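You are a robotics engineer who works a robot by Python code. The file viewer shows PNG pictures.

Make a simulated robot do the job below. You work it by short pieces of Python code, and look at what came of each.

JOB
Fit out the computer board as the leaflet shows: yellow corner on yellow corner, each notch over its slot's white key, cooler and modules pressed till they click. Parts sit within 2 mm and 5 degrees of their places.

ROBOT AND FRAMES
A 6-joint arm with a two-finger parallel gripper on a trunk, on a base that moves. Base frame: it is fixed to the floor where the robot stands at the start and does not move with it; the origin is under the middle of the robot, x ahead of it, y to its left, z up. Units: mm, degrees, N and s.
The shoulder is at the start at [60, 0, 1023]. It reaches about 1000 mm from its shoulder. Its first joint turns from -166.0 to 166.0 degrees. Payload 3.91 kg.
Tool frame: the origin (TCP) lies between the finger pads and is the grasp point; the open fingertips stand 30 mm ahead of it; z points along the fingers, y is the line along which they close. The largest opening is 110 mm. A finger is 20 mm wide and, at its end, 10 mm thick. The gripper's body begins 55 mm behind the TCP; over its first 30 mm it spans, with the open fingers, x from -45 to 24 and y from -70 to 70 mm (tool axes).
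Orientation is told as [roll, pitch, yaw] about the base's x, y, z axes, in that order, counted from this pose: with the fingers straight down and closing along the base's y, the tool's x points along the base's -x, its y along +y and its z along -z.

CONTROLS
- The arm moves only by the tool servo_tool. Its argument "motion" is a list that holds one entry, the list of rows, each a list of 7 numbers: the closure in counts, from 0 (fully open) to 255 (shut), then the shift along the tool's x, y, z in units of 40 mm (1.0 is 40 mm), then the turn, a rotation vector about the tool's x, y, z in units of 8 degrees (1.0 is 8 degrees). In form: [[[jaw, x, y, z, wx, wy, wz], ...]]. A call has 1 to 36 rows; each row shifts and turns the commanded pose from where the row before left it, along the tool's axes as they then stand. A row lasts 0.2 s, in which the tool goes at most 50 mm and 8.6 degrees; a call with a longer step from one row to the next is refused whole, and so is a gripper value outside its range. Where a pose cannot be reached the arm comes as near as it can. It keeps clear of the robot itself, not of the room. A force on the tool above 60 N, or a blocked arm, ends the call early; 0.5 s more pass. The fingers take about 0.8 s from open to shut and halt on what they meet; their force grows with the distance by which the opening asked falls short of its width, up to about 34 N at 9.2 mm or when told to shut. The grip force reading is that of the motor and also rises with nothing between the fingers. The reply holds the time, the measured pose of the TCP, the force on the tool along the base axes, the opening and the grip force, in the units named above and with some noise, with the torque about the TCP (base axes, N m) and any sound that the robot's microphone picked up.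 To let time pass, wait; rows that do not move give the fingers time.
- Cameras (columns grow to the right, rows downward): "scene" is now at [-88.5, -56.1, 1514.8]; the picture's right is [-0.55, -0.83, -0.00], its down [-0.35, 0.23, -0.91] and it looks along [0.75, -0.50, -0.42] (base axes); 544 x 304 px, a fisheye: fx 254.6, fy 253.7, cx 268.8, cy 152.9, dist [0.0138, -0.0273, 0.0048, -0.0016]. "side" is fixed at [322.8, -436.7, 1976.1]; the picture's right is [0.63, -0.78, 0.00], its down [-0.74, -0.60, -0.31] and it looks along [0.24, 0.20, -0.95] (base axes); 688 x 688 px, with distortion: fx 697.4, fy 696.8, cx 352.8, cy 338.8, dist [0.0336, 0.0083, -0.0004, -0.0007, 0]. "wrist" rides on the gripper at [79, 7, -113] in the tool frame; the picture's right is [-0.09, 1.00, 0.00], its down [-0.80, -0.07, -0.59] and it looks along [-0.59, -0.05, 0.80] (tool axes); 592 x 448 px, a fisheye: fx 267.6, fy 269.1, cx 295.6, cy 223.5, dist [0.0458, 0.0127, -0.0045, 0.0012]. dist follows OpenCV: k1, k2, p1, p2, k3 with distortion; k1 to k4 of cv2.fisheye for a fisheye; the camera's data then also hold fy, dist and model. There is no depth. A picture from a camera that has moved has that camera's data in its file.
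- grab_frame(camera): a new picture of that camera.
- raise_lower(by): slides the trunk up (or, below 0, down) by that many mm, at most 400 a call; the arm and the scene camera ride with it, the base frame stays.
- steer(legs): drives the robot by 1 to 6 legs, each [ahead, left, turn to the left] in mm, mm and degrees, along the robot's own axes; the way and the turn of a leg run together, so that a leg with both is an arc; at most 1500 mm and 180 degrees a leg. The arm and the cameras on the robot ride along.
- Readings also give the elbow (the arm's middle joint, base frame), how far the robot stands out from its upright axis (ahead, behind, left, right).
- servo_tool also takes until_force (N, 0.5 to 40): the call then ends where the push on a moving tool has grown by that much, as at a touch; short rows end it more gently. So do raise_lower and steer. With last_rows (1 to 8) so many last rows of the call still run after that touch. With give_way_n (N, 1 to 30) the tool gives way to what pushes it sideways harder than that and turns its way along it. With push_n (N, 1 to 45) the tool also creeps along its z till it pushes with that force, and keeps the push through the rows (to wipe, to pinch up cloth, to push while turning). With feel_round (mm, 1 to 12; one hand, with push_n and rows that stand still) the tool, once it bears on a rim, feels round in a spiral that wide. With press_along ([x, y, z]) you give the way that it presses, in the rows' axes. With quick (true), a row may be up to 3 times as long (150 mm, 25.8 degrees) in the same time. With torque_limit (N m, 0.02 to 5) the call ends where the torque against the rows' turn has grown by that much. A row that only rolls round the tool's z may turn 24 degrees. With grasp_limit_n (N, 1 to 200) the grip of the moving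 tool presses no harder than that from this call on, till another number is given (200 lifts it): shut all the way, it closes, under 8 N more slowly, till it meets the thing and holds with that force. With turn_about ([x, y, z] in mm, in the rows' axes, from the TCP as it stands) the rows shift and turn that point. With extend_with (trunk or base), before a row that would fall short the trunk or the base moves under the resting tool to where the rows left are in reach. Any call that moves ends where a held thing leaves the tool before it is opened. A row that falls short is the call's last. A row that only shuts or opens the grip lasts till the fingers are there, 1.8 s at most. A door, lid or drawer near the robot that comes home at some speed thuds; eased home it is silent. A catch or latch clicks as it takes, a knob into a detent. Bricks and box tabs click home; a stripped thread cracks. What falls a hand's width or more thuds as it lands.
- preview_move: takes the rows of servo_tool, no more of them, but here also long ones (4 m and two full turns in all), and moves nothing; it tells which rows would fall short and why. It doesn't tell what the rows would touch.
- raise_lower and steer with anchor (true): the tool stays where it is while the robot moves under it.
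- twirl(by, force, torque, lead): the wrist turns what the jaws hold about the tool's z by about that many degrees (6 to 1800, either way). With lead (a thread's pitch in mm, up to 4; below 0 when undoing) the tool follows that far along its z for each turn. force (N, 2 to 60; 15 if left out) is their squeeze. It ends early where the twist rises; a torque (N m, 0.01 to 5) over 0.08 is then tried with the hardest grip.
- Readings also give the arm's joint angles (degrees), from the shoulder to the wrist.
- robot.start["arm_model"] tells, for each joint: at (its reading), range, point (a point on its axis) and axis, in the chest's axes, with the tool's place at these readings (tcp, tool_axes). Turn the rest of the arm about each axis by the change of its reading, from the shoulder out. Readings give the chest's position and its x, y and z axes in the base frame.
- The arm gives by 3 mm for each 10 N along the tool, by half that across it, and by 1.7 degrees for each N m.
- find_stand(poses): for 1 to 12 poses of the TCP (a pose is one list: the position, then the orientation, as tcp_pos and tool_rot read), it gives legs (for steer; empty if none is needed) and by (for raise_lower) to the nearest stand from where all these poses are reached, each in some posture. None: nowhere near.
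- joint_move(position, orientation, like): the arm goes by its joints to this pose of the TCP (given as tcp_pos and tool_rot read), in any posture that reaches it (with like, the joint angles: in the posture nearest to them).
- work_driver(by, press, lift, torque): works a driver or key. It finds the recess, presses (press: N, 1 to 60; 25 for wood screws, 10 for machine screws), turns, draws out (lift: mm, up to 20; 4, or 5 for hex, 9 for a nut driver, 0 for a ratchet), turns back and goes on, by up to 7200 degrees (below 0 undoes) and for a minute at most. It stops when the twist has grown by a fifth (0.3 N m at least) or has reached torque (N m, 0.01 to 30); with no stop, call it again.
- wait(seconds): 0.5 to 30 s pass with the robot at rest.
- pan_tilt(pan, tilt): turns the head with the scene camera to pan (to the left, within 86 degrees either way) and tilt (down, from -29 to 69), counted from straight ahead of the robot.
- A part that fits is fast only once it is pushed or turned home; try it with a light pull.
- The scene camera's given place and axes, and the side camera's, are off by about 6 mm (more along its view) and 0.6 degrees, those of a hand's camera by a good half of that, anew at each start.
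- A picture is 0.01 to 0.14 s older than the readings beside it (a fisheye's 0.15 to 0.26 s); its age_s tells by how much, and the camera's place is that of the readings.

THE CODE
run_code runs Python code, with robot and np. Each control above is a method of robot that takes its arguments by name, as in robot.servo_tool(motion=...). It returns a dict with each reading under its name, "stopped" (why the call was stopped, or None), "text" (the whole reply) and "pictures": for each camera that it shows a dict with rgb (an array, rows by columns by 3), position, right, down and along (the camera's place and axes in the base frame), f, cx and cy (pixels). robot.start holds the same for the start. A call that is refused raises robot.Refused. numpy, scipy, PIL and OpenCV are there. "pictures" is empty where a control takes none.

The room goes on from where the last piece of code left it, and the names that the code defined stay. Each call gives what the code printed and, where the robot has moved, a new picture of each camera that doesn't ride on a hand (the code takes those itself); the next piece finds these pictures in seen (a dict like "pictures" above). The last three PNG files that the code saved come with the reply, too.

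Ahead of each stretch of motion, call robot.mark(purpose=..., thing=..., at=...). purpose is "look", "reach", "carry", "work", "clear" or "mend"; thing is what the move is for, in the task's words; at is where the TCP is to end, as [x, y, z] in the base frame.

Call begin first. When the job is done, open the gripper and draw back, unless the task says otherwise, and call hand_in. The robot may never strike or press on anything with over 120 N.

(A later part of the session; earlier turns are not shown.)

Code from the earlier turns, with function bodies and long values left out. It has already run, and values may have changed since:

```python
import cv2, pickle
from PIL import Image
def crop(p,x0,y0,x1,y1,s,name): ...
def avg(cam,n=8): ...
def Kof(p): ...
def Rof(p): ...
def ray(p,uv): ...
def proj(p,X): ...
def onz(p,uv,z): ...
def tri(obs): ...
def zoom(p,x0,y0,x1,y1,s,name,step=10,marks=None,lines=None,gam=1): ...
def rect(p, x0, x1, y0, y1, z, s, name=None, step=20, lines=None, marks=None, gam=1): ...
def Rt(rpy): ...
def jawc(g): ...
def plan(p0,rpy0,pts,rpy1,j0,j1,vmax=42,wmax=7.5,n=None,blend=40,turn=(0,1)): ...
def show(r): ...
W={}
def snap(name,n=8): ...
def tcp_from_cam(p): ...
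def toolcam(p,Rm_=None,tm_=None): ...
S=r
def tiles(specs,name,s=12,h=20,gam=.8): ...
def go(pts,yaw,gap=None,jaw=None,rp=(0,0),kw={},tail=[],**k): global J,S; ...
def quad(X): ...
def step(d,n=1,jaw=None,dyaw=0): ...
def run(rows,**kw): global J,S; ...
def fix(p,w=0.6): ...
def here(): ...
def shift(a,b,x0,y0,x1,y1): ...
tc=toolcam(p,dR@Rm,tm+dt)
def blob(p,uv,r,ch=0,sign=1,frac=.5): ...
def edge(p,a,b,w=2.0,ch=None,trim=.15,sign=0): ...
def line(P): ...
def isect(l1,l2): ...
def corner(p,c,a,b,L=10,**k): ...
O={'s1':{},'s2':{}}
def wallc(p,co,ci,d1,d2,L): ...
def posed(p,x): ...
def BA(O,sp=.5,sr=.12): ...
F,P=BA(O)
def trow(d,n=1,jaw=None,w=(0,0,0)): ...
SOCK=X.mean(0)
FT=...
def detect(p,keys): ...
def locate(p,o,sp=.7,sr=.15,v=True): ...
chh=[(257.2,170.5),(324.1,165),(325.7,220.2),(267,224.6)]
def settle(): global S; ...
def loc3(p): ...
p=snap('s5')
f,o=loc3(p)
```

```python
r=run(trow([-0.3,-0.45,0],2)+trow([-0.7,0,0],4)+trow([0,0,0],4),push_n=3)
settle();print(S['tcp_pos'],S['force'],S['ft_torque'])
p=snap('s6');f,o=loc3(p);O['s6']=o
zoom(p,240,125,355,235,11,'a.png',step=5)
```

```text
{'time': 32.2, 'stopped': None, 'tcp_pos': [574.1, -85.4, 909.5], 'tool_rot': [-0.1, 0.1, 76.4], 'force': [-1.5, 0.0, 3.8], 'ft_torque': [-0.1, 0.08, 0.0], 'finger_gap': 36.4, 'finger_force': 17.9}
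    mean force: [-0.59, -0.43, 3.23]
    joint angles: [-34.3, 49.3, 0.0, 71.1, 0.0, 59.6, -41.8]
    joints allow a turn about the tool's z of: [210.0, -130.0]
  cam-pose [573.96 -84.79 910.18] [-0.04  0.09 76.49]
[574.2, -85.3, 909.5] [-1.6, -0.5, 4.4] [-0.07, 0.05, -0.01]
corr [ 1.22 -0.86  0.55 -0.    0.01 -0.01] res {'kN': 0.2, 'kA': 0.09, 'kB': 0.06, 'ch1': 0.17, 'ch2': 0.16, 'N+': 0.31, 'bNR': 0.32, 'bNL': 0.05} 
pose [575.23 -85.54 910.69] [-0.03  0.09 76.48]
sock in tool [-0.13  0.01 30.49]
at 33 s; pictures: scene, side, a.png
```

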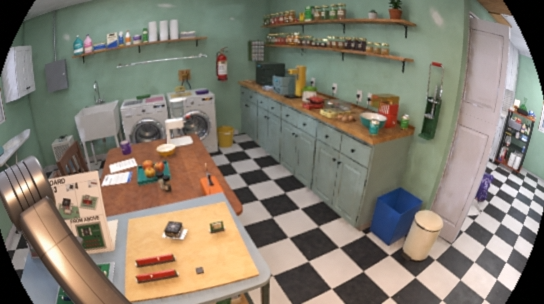

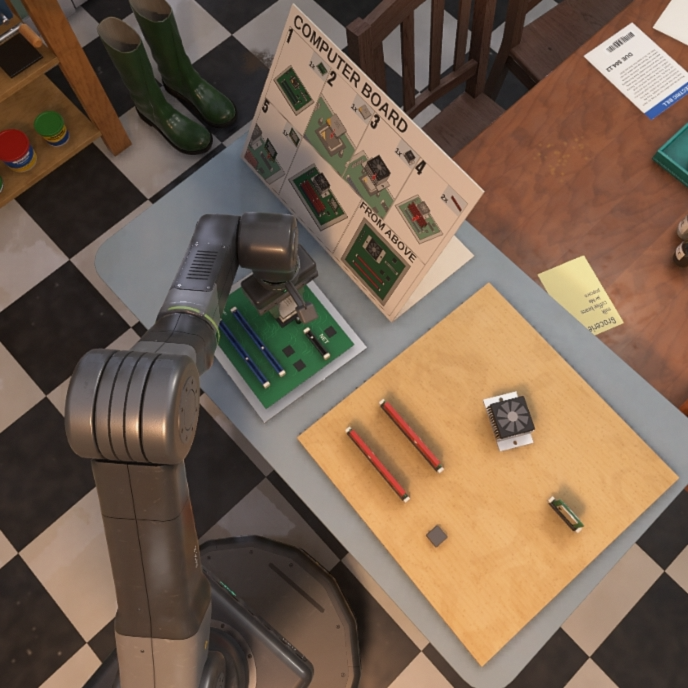

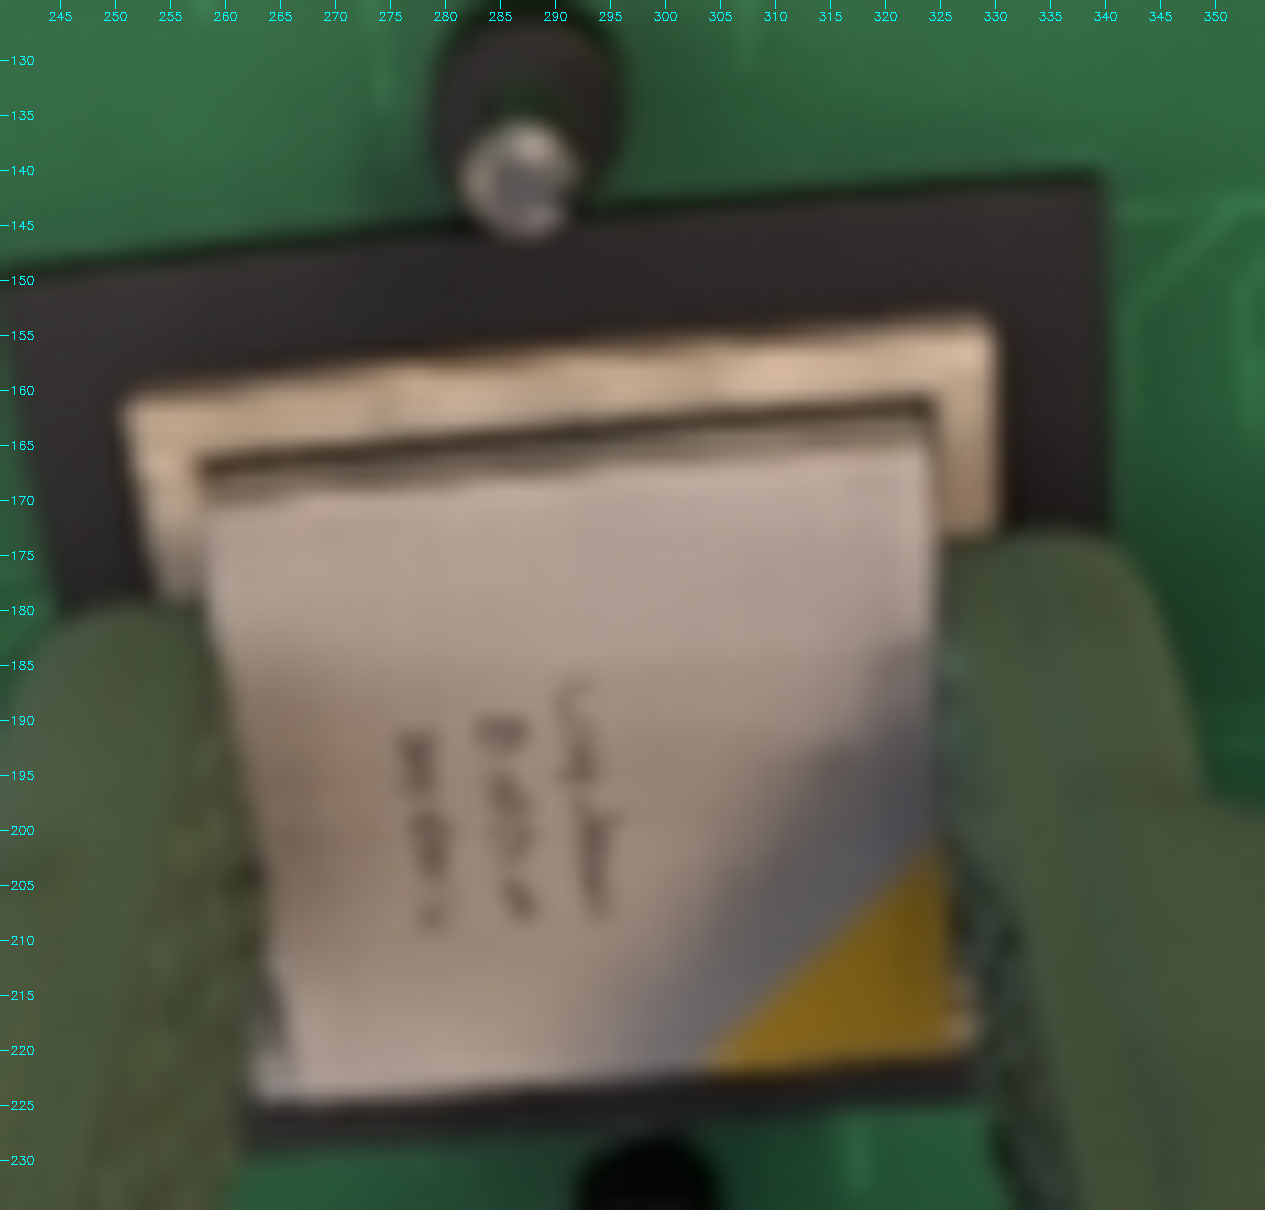

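```python
def ft(n=8):
    global S
    a=[]
    for _ in range(n): S=robot.wait(seconds=.5);a.append(S['force']+S['ft_torque'])
    a=np.array(a);m=a.mean(0);R=Rt(S['tool_rot']);print('F tool',R.T@m[:3],'T tool (Nmm)',R.T@m[3:]*1000,'sd',a.std(0));return R.T@m[:3],R.T@m[3:]*1000
Ft,Tt=ft(8)
print('contact x,y',(30*Ft[0]-Tt[1])/Ft[2],(Tt[0]+30*Ft[1])/Ft[2])
YB=-13.5
def brect(f,u0,u1,v0,v1,z,s,gam=1,step=5,org=None,yaw=None):
    o=SOCK if org is None else org;a=np.radians(YB if yaw is None else yaw)
    us=np.arange(u1,u0,-1/s);vs=np.arange(v1,v0,-1/s);U,V=np.meshgrid(us,vs,indexing='ij')
    X=o[0]+U*np.cos(a)-V*np.sin(a);Y=o[1]+U*np.sin(a)+V*np.cos(a)
    uv=proj(f,np.c_[X.ravel(),Y.ravel(),np.full(X.size,z)]).reshape(X.shape+(2,)).astype(np.float32)
    c=cv2.remap(f['rgb'],uv[...,0],uv[...,1],cv2.INTER_CUBIC);c=(255*(c/255.)**gam).astype(np.uint8)
    for x in range(int(u0//step+1)*step,int(u1),step):
        r=int((u1-x)*s);cv2.line(c,(0,r),(8,r),(0,255,255),1);cv2.putText(c,str(x),(10,r+4),0,.4,(0,255,255),1)
    for y in range(int(v0//step+1)*step,int(v1),step):
        r=int((v1-y)*s);cv2.line(c,(r,0),(r,8),(0,255,255),1);cv2.putText(c,str(y),(r-10,20),0,.4,(0,255,255),1)
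    return c
Image.fromarray(brect(F['s1'],-35,35,-45,35,878,14,gam=.55)).save('a.png')
zoom(W['s2'],235,112,350,185,12,'b.png',step=5,gam=.5)
p=snap('s6b',16);zoom(p,230,120,350,190,12,'c.png',step=5,gam=.6)
```

```text
F tool [ 0.3   0.42 -3.03] T tool (Nmm) [ 2.78 32.77  4.94] sd [0.38 0.44 0.52 0.02 0.03 0.03]
contact x,y 7.887935821730935 -5.128045659184065
at 37 s; pictures: scene, side, a.png, b.png, c.png
```

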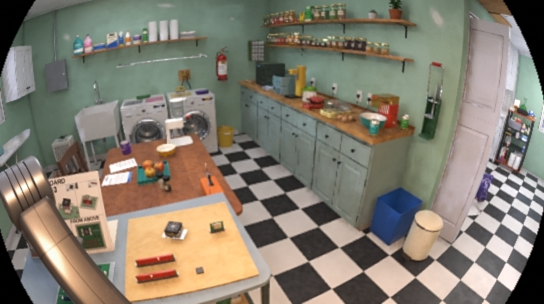

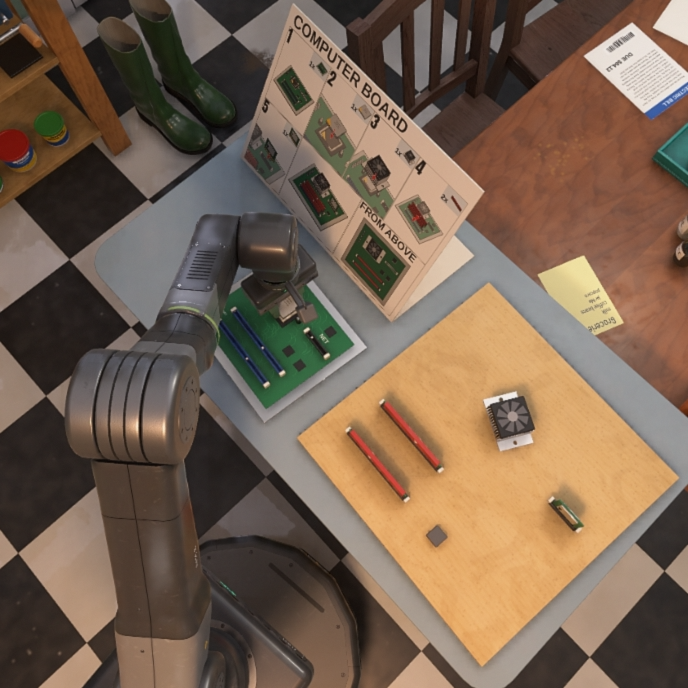

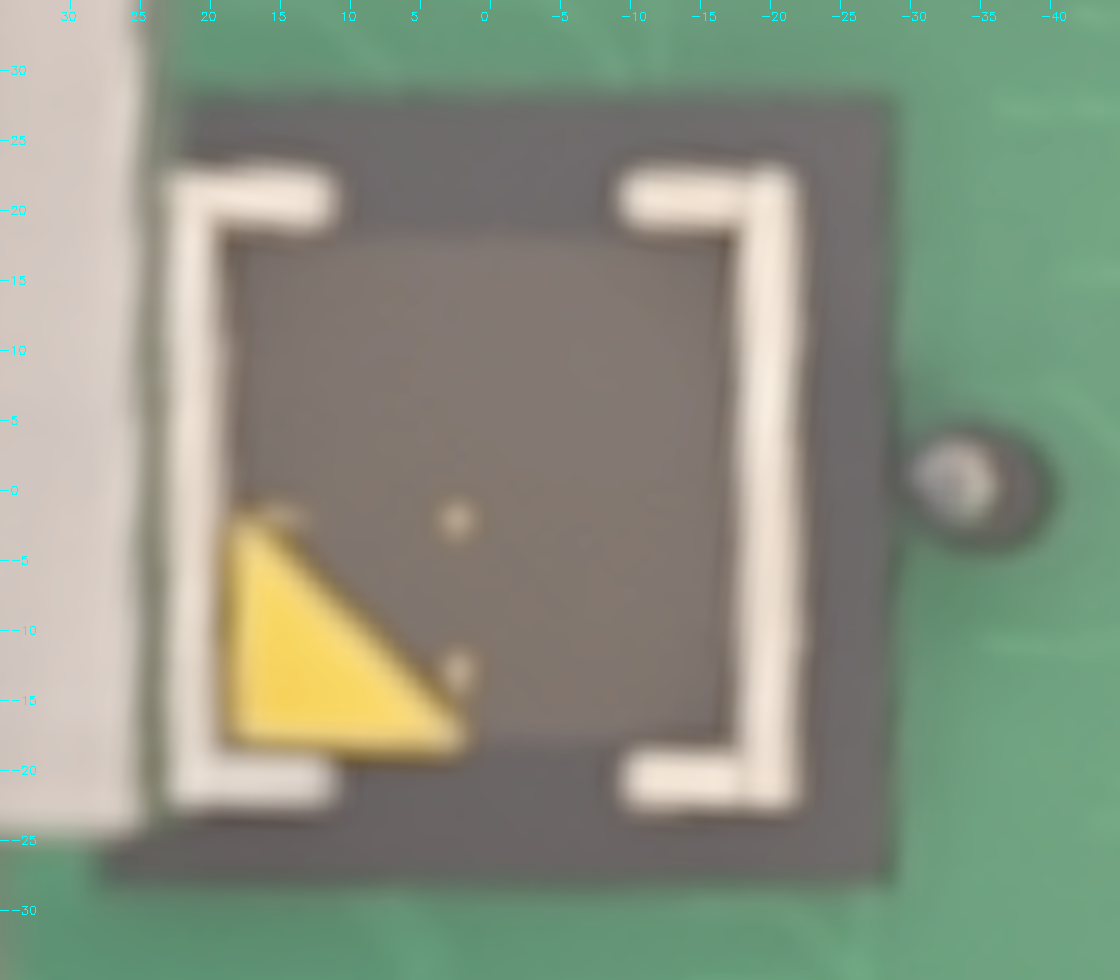

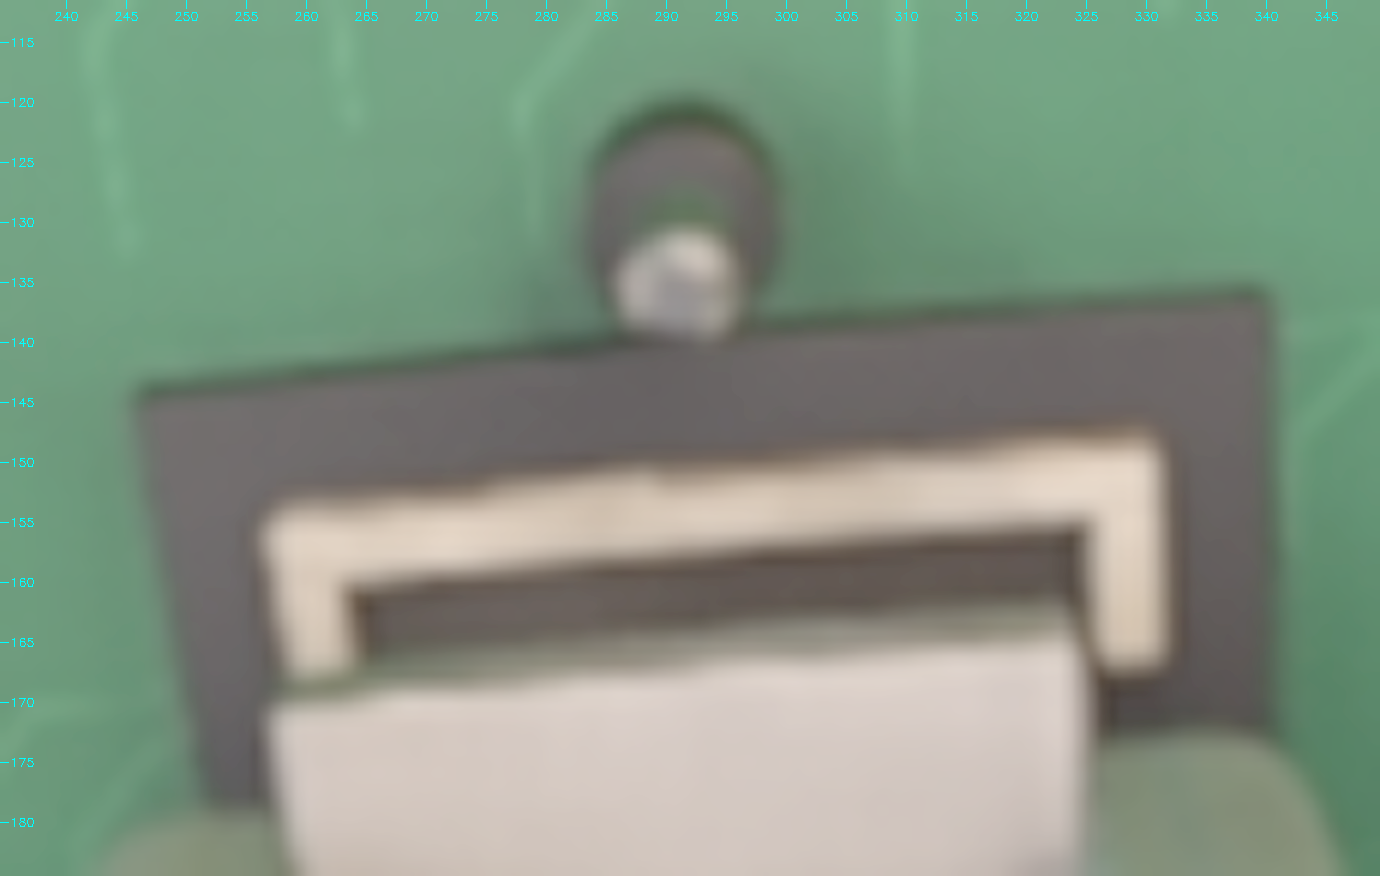

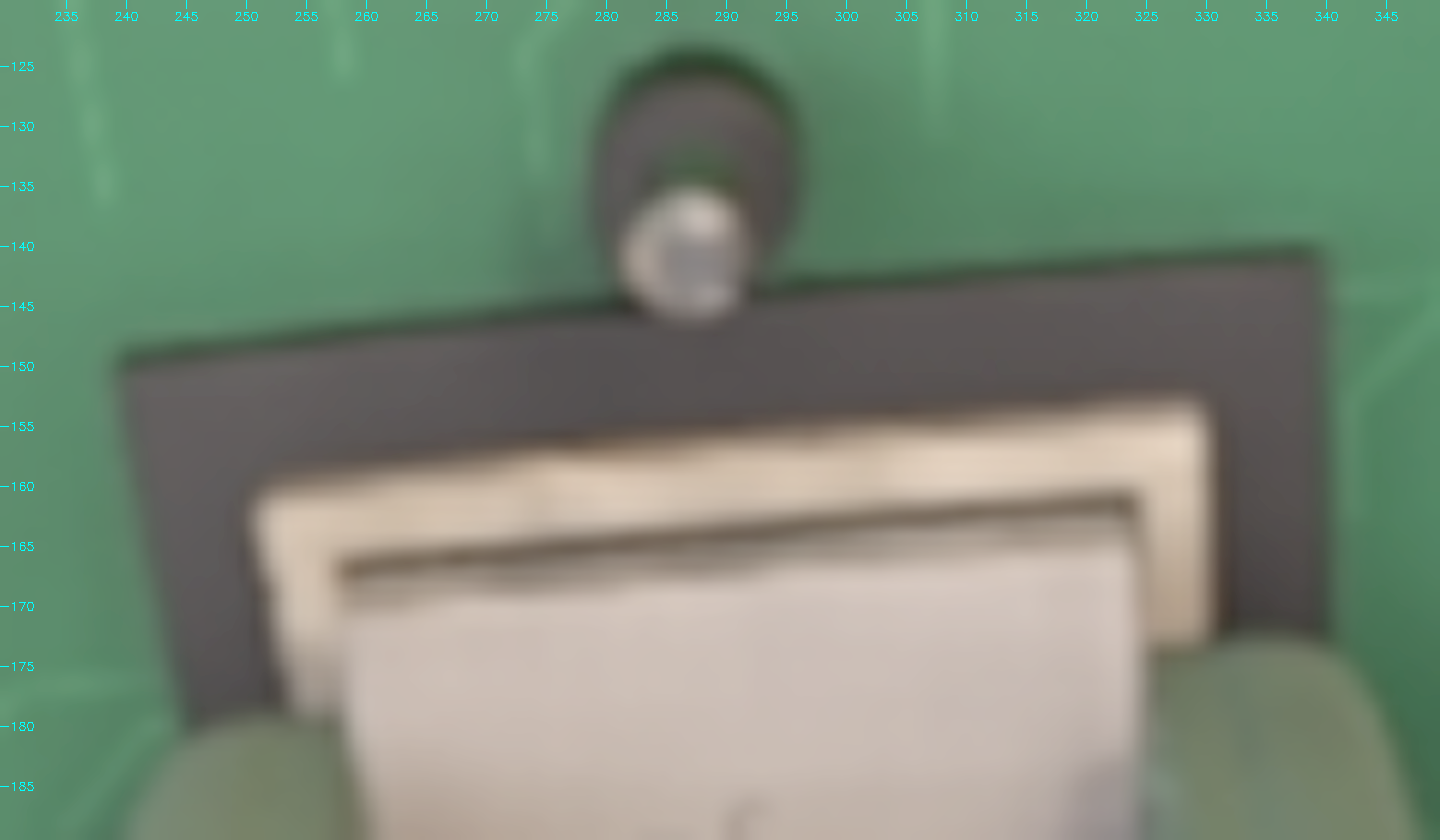

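```python
r=run(trow([0.4,0,0],2)+trow([0,0,0],1)+trow([0,0,0],2,jaw=jawc(46)))
settle();print(S['tcp_pos'],S['force'],S['ft_torque'])
p=snap('s7');f,o=loc3(p);O['s7']=o
zoom(p,240,125,355,235,11,'a.png',step=5)
```

```text
{'time': 38.3, 'stopped': None, 'tcp_pos': [573.8, -85.5, 909.7], 'tool_rot': [-0.1, 0.1, 76.4], 'force': [-1.2, 0.3, 3.6], 'ft_torque': [-0.06, -0.03, -0.04], 'finger_gap': 45.6, 'finger_force': 0.1}
    mean force: [-0.4, 0.32, 3.17]
    joint angles: [-34.3, 49.2, 0.0, 71.2, -0.1, 59.5, -41.8]
    joints allow a turn about the tool's z of: [210.0, -130.0]
  cam-pose [573.92 -85.28 910.39] [-0.01  0.11 76.46]
[573.7, -85.5, 909.7] [-0.6, 0.3, 3.1] [-0.02, 0.02, -0.04]
corr [ 0.42 -0.32  0.18 -0.01  0.01  0.04] res {'kN': 0.13, 'kA': 0.11, 'kB': 0.07, 'ch1': 0.16, 'ch2': 0.09, 'N+': 0.26, 'bNR': 0.12, 'bNL': 0.31} 
pose [574.25 -85.57 910.57] [-0.01  0.12 76.49]
sock in tool [-0.4  -0.95 30.38]
at 39 s; pictures: scene, side, a.png
```

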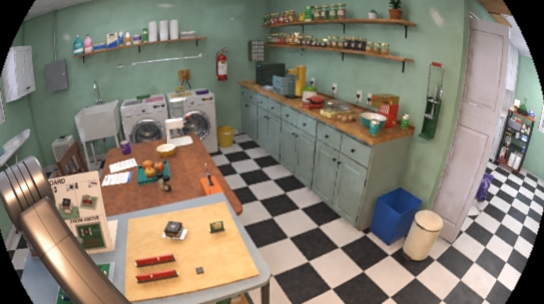

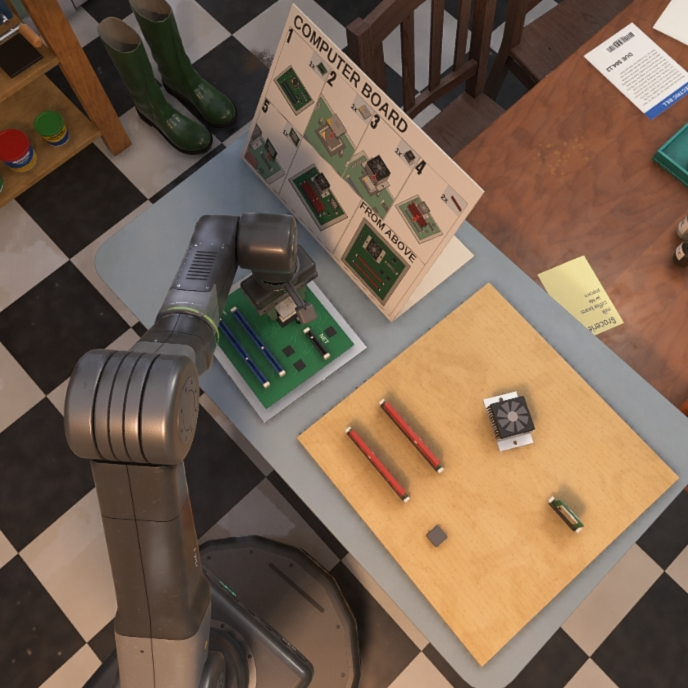

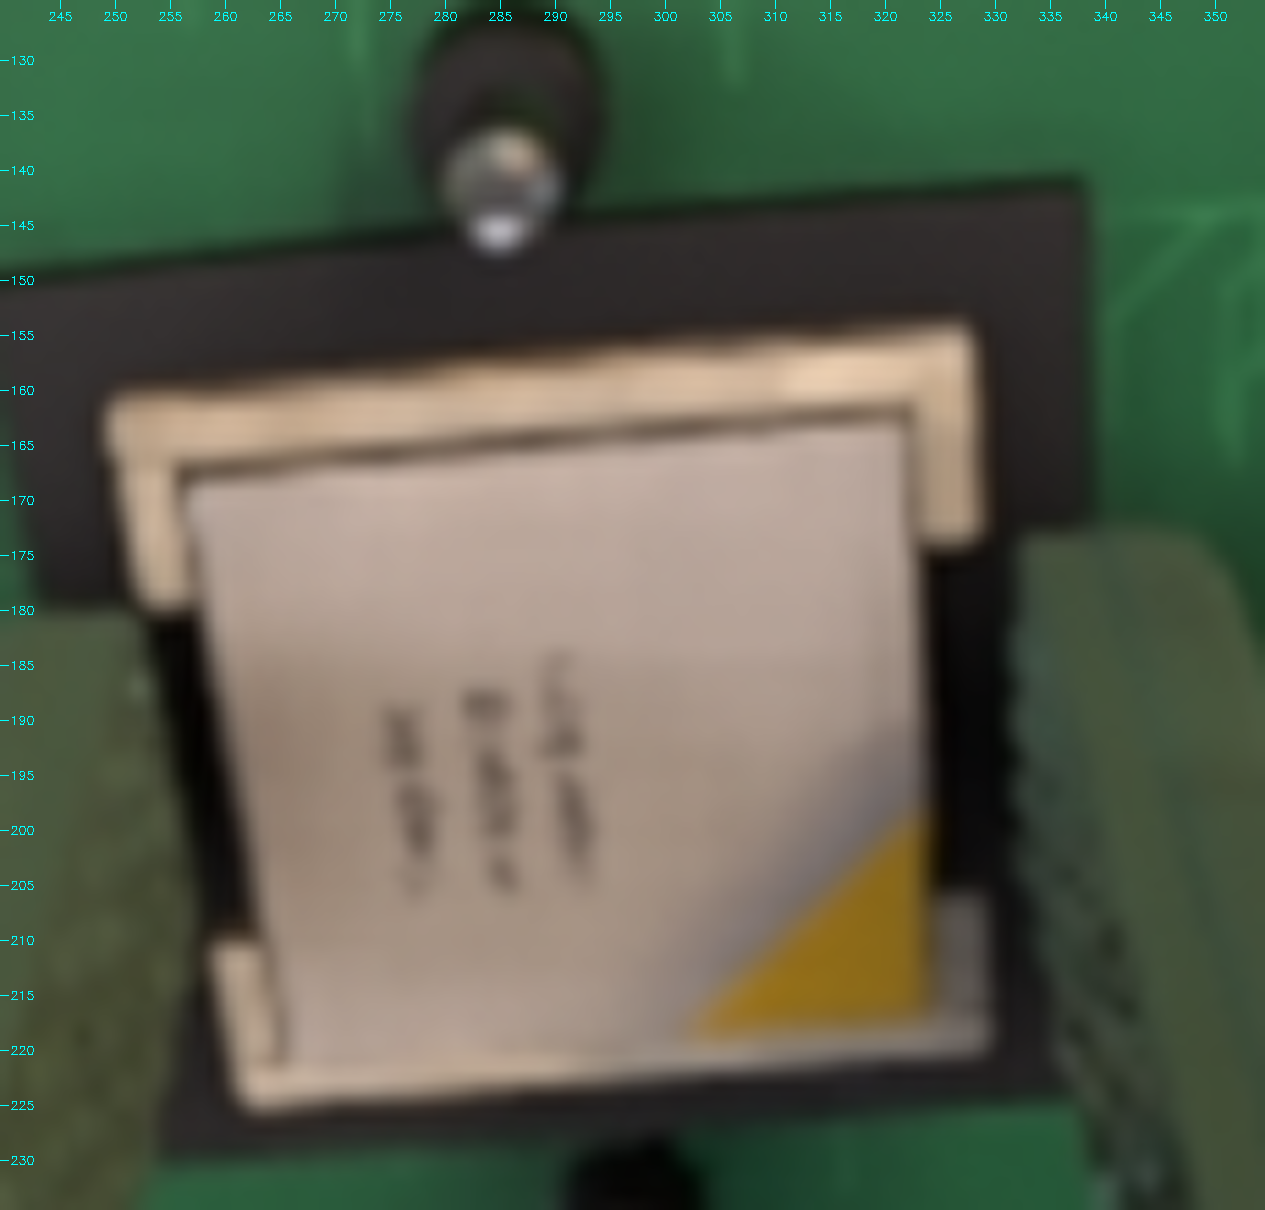

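```python
robot.mark(purpose='clear',thing='processor',at=[576,-105,985])
r=go([[574.3,-85.5,950],[576,-105,985]],74,gap=74,blend=25,turn=(.3,1),n=5)
settle()
p=snap('s8',16);f=fix(p)
o=detect(p,['kN','kA','kB','ch1','ch2','N+']) if False else {}
for k in ['kN','kA','kB','ch1','ch2','N+','A-','B-']:
    a=FT[k];o[k]=blob(p,proj(f,P[k])[0],int(a[0]*.78),*a[1:])
f=locate(p,o);O['s8']=o
zoom(p,200,0,470,240,5,'a.png',step=10)
Image.fromarray(brect(f,-35,35,-45,45,881,14,gam=.7)).save('b.png')
```

```text
{'time': 40.4, 'stopped': None, 'tcp_pos': [576.5, -105.3, 985.6], 'tool_rot': [-0.2, -0.3, 74.4], 'force': [0.3, -0.1, 0.3], 'ft_torque': [0.01, -0.01, 0.01], 'finger_gap': 74.7, 'finger_force': 0.1}
    joint angles: [-32.5, 42.7, 0.0, 69.4, 0.0, 67.6, -41.5]
    joints allow a turn about the tool's z of: [210.0, -130.0]
  cam-pose [ 576.34 -105.05  985.58] [-0.17 -0.3  74.4 ]
corr [ 0.48 -0.1  -0.16 -0.02 -0.04 -0.08] res {'kN': 0.32, 'kA': 0.15, 'kB': 0.13, 'ch1': 0.15, 'ch2': 0.17, 'N+': 0.09, 'A-': 0.15, 'B-': 0.09} 
pose [ 576.8  -105.05  985.21] [-0.15 -0.29 74.33]
at 41 s; pictures: scene, side, a.png, b.png
```

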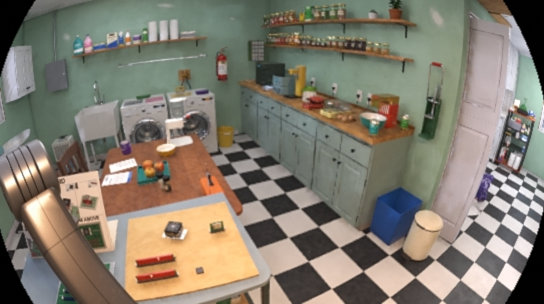

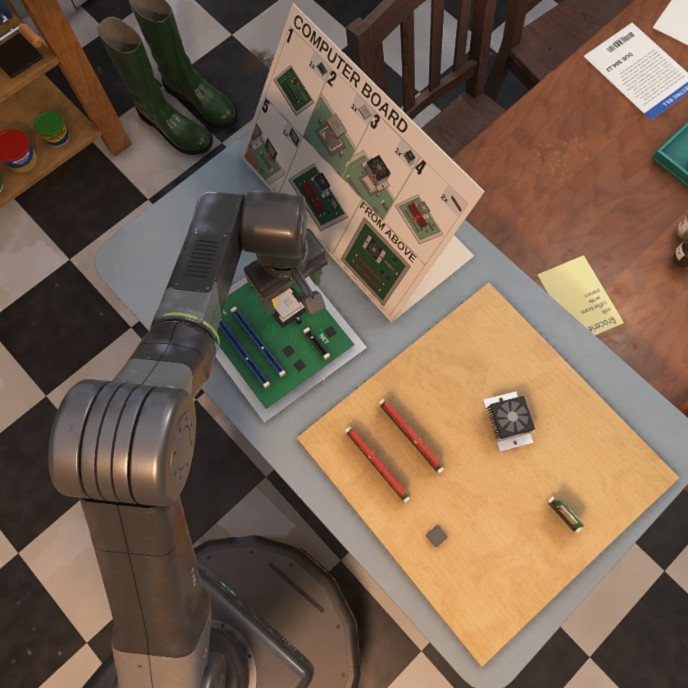

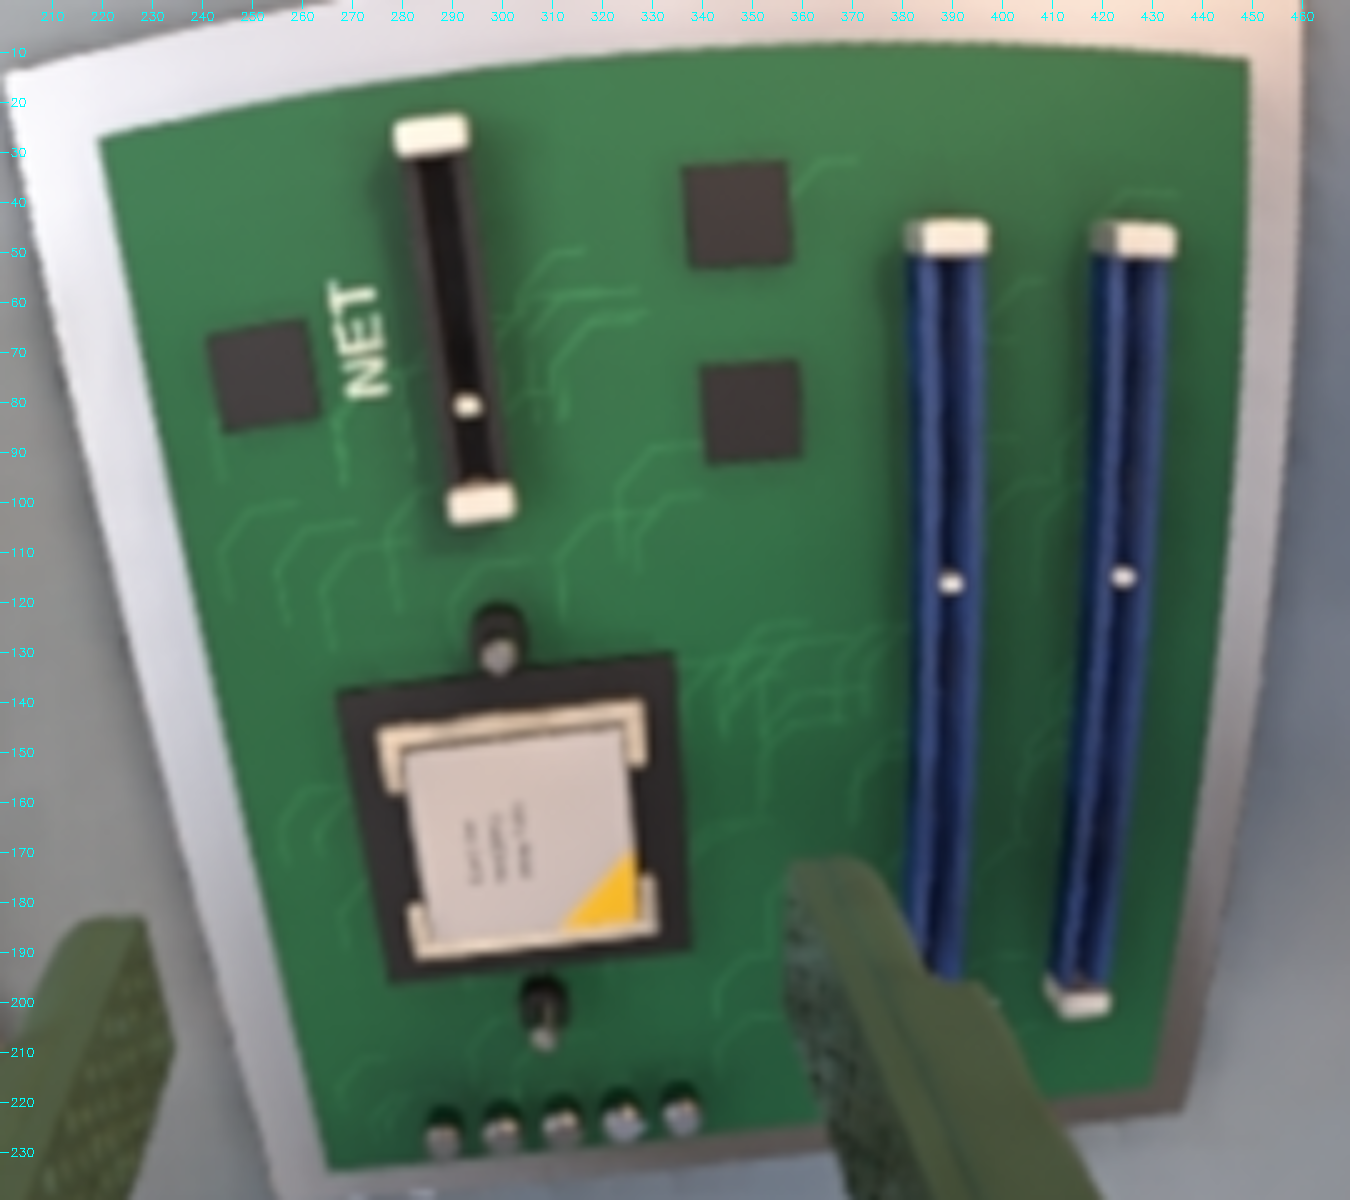

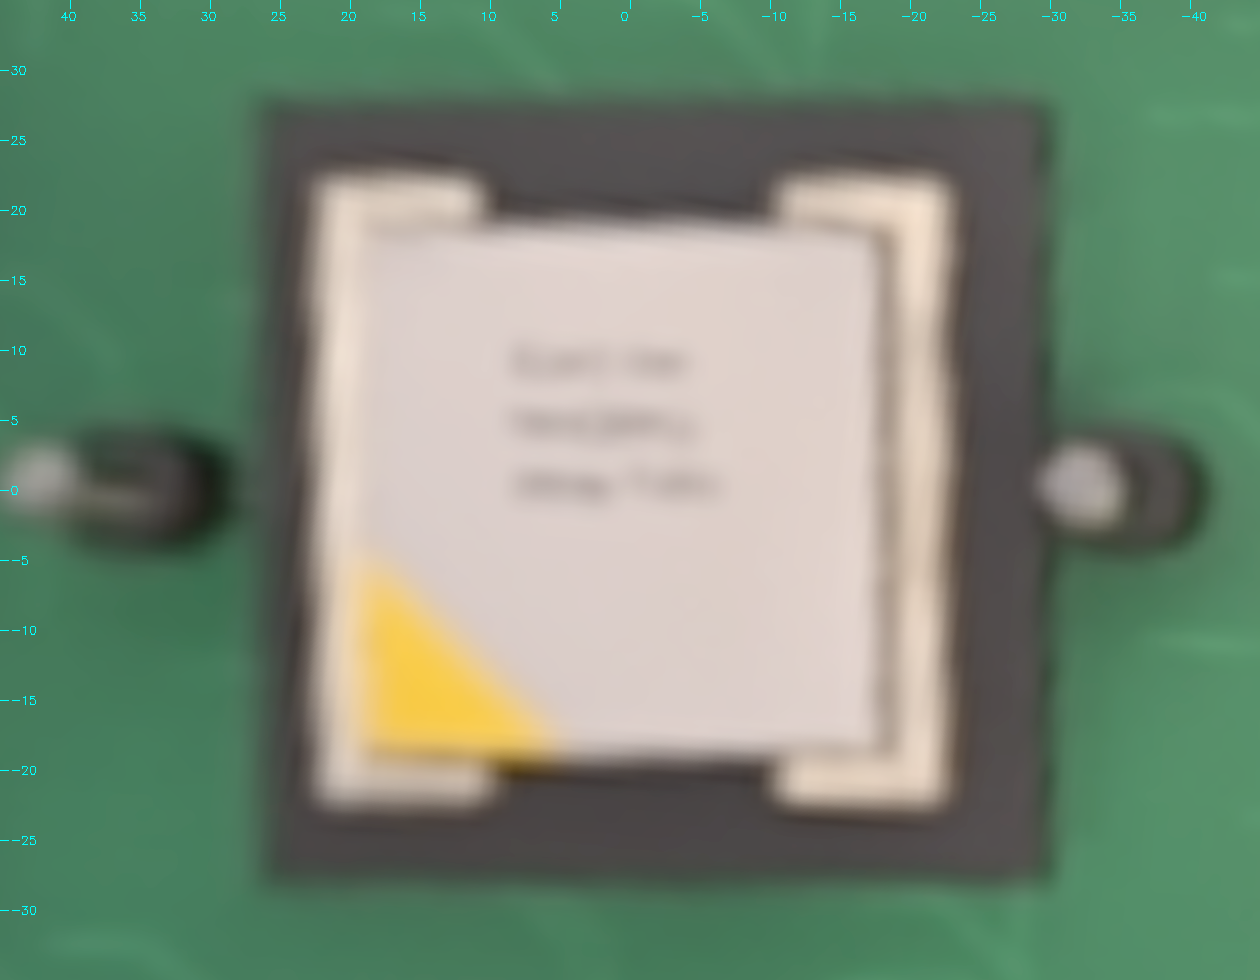

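```python
robot.mark(purpose='reach',thing='cooler',at=[651,-488,916])
r=go([[649,-480,995],[651,-488,965]],53,blend=40)
settle()
p=snap('k1');f=fix(p)
zoom(p,210,70,390,240,7,'a.png',step=10)
```

```text
{'time': 45.0, 'stopped': None, 'tcp_pos': [650.4, -490.0, 964.7], 'tool_rot': [-0.3, -0.2, 53.1], 'force': [-0.6, 0.6, 0.4], 'ft_torque': [0.03, 0.02, -0.05], 'finger_gap': 74.7, 'finger_force': 0.1}
    joint angles: [6.4, 47.2, 0.0, 64.7, 0.0, 67.8, -59.0]
    joints allow a turn about the tool's z of: [230.0, -110.0]
  cam-pose [ 650.68 -489.67  965.11] [-0.3  -0.18 53.09]
at 45 s; pictures: scene, side, a.png
```

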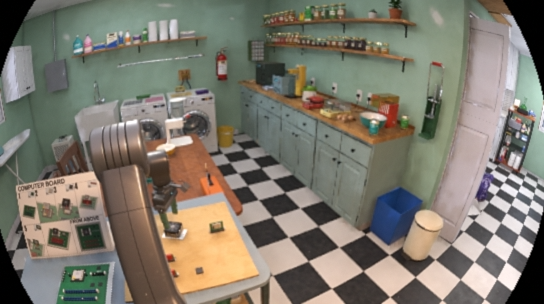

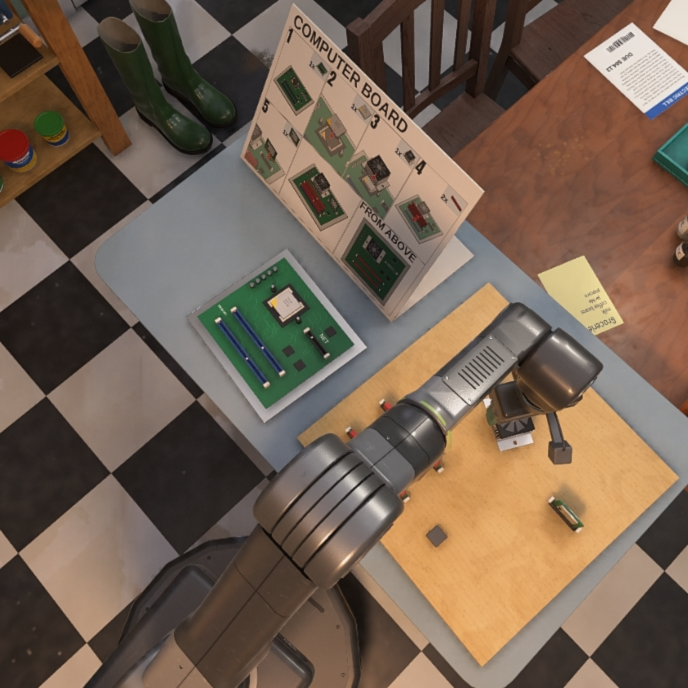

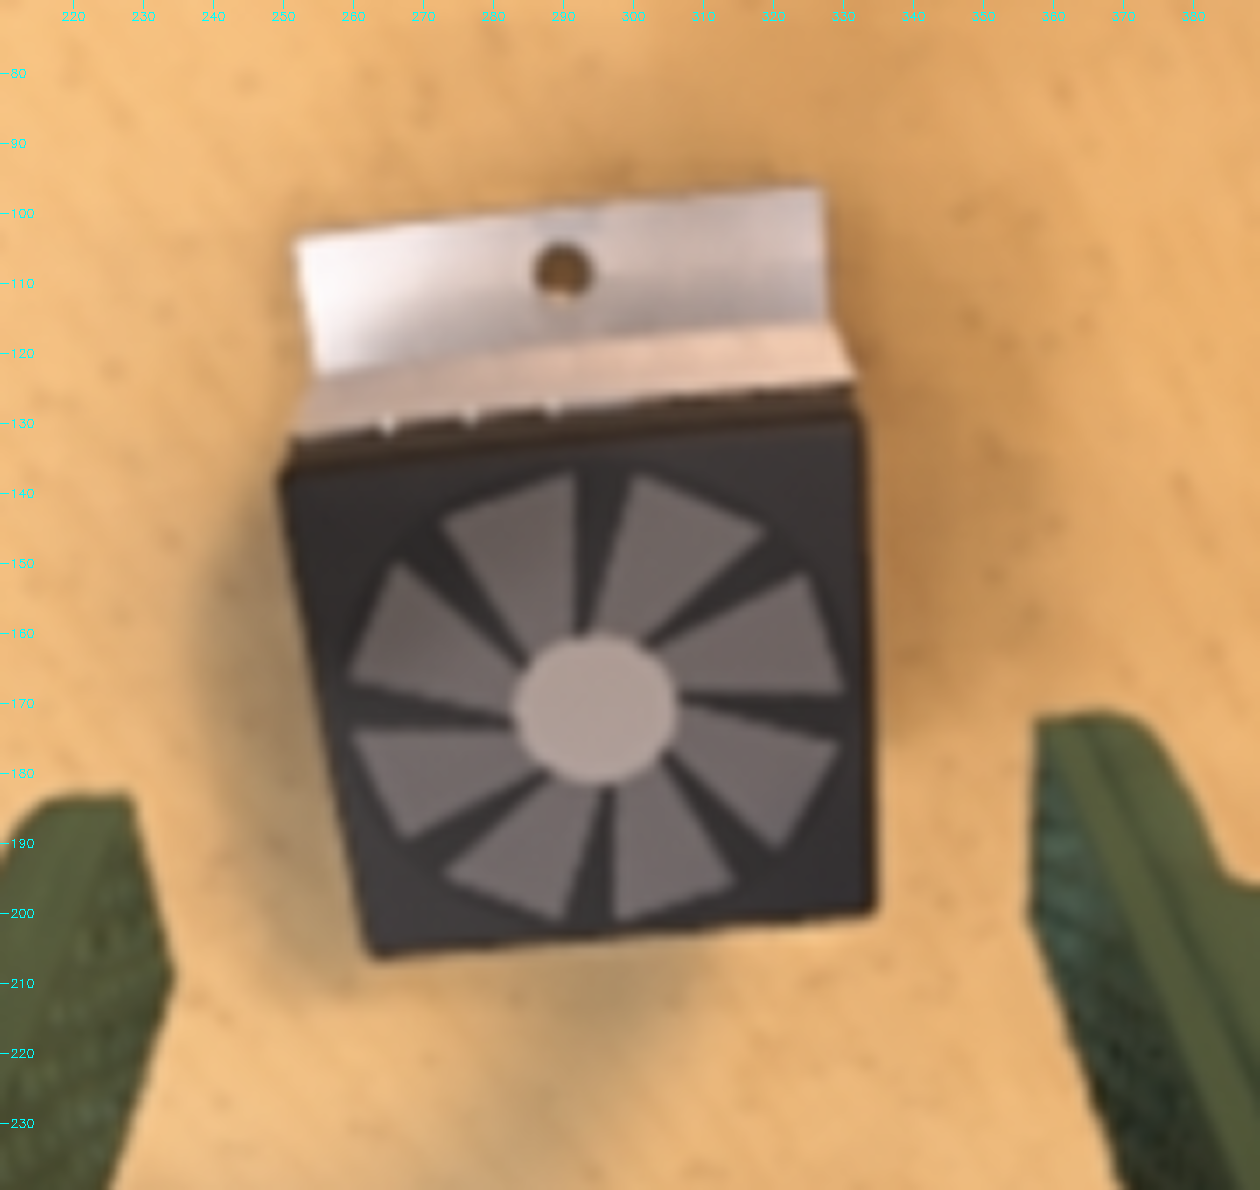

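```python
hub=blob(p,(294.7,170.8),15,0,1,.6);hole=blob(p,(290,108.5),8,2,-1);print(hub,hole)
print('hub',tri([(f,hub),(fix(W['c1']),(505.5,132.8)),(fix(W['c6']),blob(W['c6'],(531.5,60),22,0,1,.6))]))
print('hole',tri([(f,hole),(fix(W['c1']),(465.7,111.5)),(fix(W['c6']),(433.7,21))]))
print('fl',tri([(f,(251.6,103.6)),(fix(W['c1']),(450,131.5)),(fix(W['c6']),(402,65.5))]))
top=[(248.8,137),(332.9,128.8),(335,200),(261.8,207.2)]
for z in (902,904,906,908): quad(onz(f,top,z))
for z in (870,872): 
    X=onz(f,[(251.6,103.6),(327,96.3),(327.9,115.7),(254.5,123.3)],z);quad(X);print(onz(f,hole,z),X[:2].mean(0))
```

```text
(np.float64(294.5941799836117), np.float64(170.86742627084135)) (np.float64(290.04878414757604), np.float64(108.30266487222256))
hub (array([ 651.71, -487.62,  903.67]), [array([1.1, 0. ]), array([0.2, 1.1]), array([-1.5, -1.2])])
hole (array([ 630.29, -516.7 ,  869.48]), [array([1.2, 0.4]), array([-0. ,  0.9]), array([-1.4, -0.8])])
fl (array([ 648.71, -539.1 ,  868.84]), [array([1.5, 0.1]), array([0.2, 1.1]), array([-1.7, -0.4])])
c [ 652.52 -487.97  902.  ] sides [56.   55.77 54.91 56.08] ang [53.27 53.71 53.58 54.82]
c [ 651.87 -488.66  904.  ] sides [55.34 55.11 54.27 55.43] ang [53.27 53.71 53.58 54.82]
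c [ 651.22 -489.35  906.  ] sides [54.69 54.46 53.63 54.77] ang [53.27 53.71 53.58 54.82]
c [ 650.57 -490.04  908.  ] sides [54.04 53.81 52.99 54.12] ang [53.27 53.71 53.58 54.82]
c [ 631.19 -517.1   870.  ] sides [15.58 56.32 14.96 56.46] ang [52.63 53.35 53.13 53.97]
[[ 630.65 -517.58  870.  ]] [ 626.59 -523.19  870.  ]
c [ 630.86 -517.39  872.  ] sides [15.42 55.76 14.81 55.9 ] ang [52.63 53.35 53.13 53.97]
[[ 630.32 -517.87  872.  ]] [ 626.3  -523.42  872.  ]
at 45 s; pictures: none, as the robot has not moved
```

```python
r=go([[651.9,-488.6,914]],53.4,gap=68,n=4)
settle()
p=snap('k2');f=fix(p)
zoom(p,200,90,390,275,6,'a.png',step=10)
h=blob(p,proj(f,[630.4,-517.8,871.5])[0],10,2,-1);print(h,onz(f,h,871.5),f['R'].T@(onz(f,h,871.5)[0]-f['t']))
```

```text
{'time': 46.6, 'stopped': None, 'tcp_pos': [651.0, -489.1, 913.6], 'tool_rot': [-0.1, 0.1, 52.9], 'force': [1.2, 0.4, 0.3], 'ft_torque': [0.02, -0.05, -0.04], 'finger_gap': 69.7, 'finger_force': 0.1}
    joint angles: [6.3, 51.1, 0.0, 66.9, 0.0, 62.0, -58.9]
    joints allow a turn about the tool's z of: [230.0, -110.0]
  cam-pose [ 650.51 -488.65  913.86] [-0.05  0.08 52.98]
(np.float64(287.06008222021245), np.float64(126.80180308144169)) [[ 629.14 -517.69  871.5 ]] [36.08 -0.43 42.51]
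at 47 s; pictures: scene, side, a.png
```

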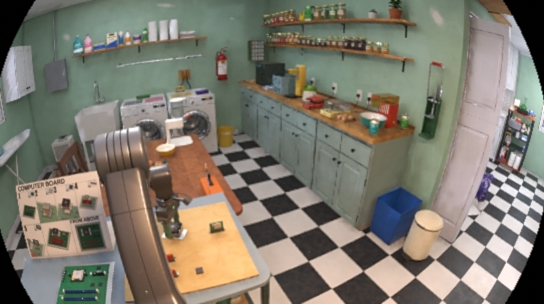

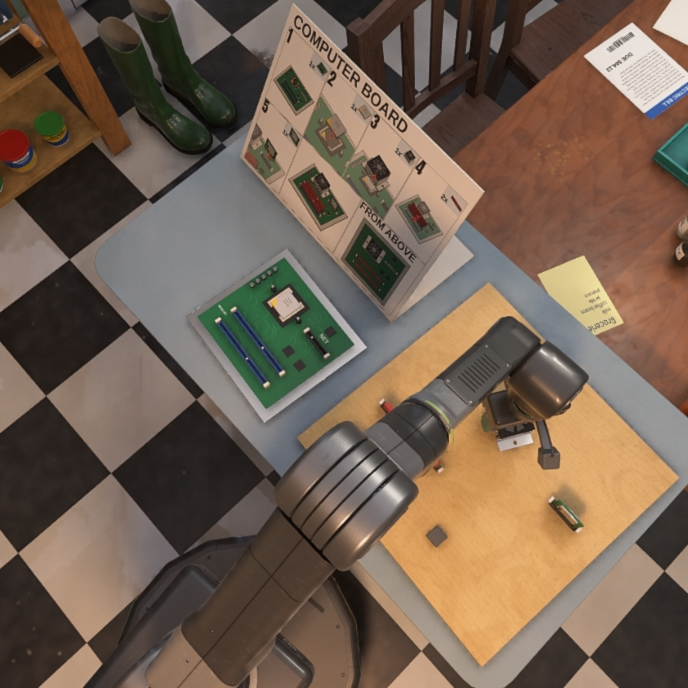

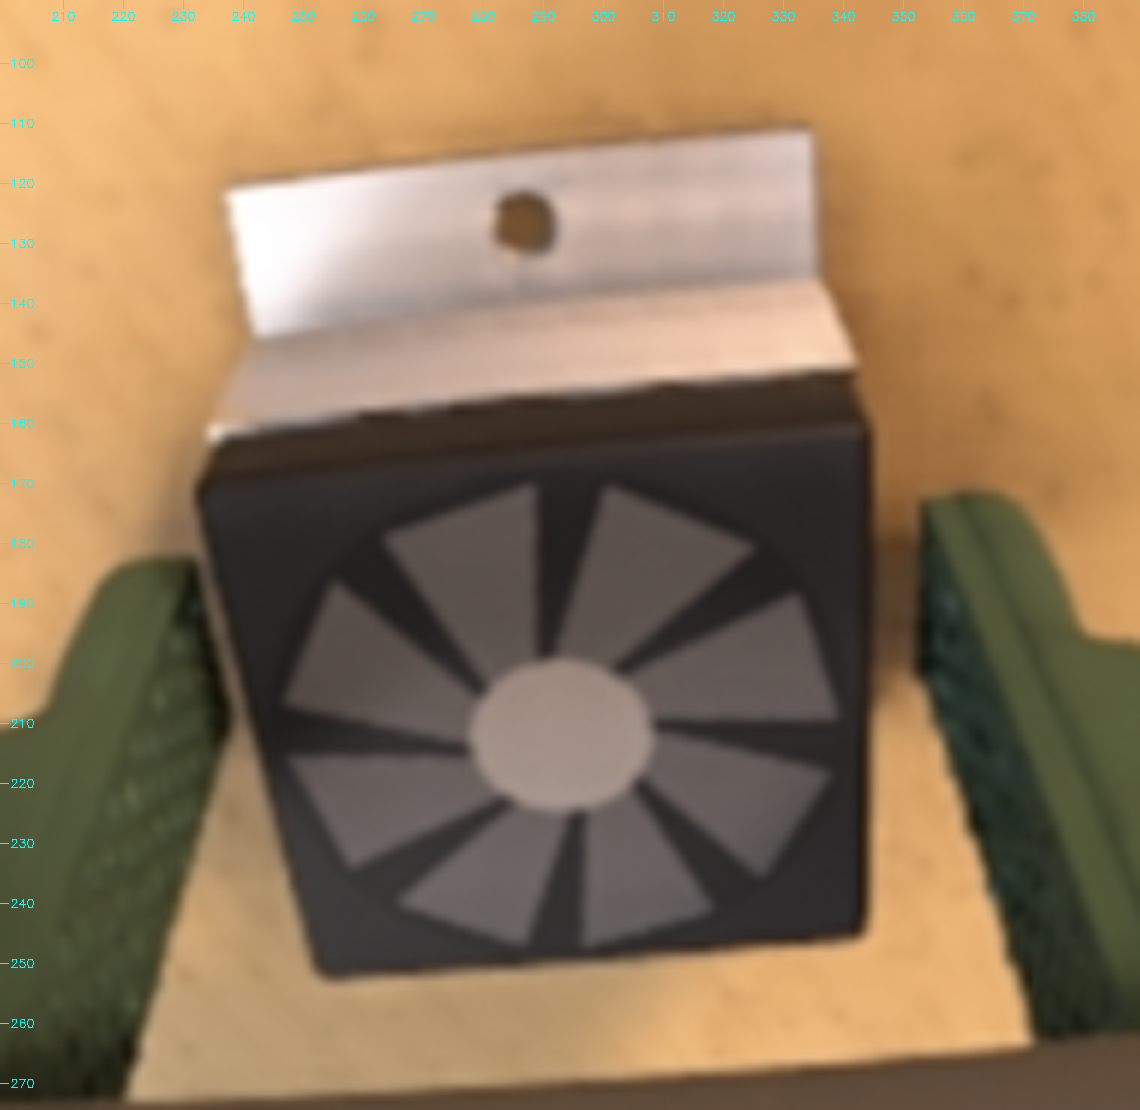

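```python
r=run([[255,0,0,0,0,0,0]]*2,grasp_limit_n=200)
p=snap('k3')
assert 50<S['finger_gap']<58
robot.mark(purpose='carry',thing='cooler',at=[575.3,-85.2,927])
r=go([[651,-489,990],[577,-95,995],[575.3,-85.2,962]],76.5,blend=40)
settle()
p=snap('k4');f=fix(p)
def detect(p,keys,f=None):
    f=f or fix(p);o={}
    for k in keys:
        a=FT[k];sc=160/np.linalg.norm(P[k]-f['position']);o[k]=blob(p,proj(f,P[k])[0],max(5,int(a[0]*sc*1.05)),*a[1:])
    return o
o=detect(p,['kN','kA','kB','ch1','ch2','N+','A-','B-']);f=locate(p,o);O['k4']=o
print('sock in tool',f['R'].T@(SOCK-f['t']),'peg',f['R'].T@(P['pg-']-f['t']))
zoom(p,200,40,440,275,5,'a.png',step=10,marks=list(o.values()))
```

```text
{'time': 48.3, 'stopped': None, 'tcp_pos': [649.8, -488.0, 912.8], 'tool_rot': [0.2, 0.0, 53.0], 'force': [0.0, 0.0, 0.0], 'ft_torque': [-0.01, -0.02, 0.0], 'finger_gap': 55.9, 'finger_force': 33.7}
    mean force: [0.02, 0.11, 0.07]
    joint angles: [6.3, 51.3, 0.0, 66.5, 0.1, 62.3, -59.0]
    joints allow a turn about the tool's z of: [230.0, -110.0]
  cam-pose [ 650.36 -488.06  912.77] [ 0.19 -0.02 53.05]
{'time': 53.1, 'stopped': None, 'tcp_pos': [574.4, -85.2, 960.9], 'tool_rot': [0.4, 0.2, 76.5], 'force': [-0.1, 0.5, -0.8], 'ft_torque': [-0.02, 0.03, 0.01], 'finger_gap': 55.9, 'finger_force': 33.3}
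    joint angles: [-34.3, 45.4, 0.0, 68.9, 0.1, 66.0, -41.9]
    joints allow a turn about the tool's z of: [210.0, -130.0]
  cam-pose [574.   -85.39 960.93] [ 0.38  0.2  76.58]
corr [ 0.54 -0.24  0.35 -0.04 -0.01 -0.06] res {'kN': 0.13, 'kA': 0.13, 'kB': 0.1, 'ch1': 0.05, 'ch2': 0.04, 'N+': 0.14, 'A-': 0.09, 'B-': 0.02} 
pose [574.9  -85.57 961.01] [ 0.36  0.24 76.52]
sock in tool [-0.53 -0.83 80.81] peg [35.76 -0.66 68.79]
at 54 s; pictures: scene, side, a.png
```

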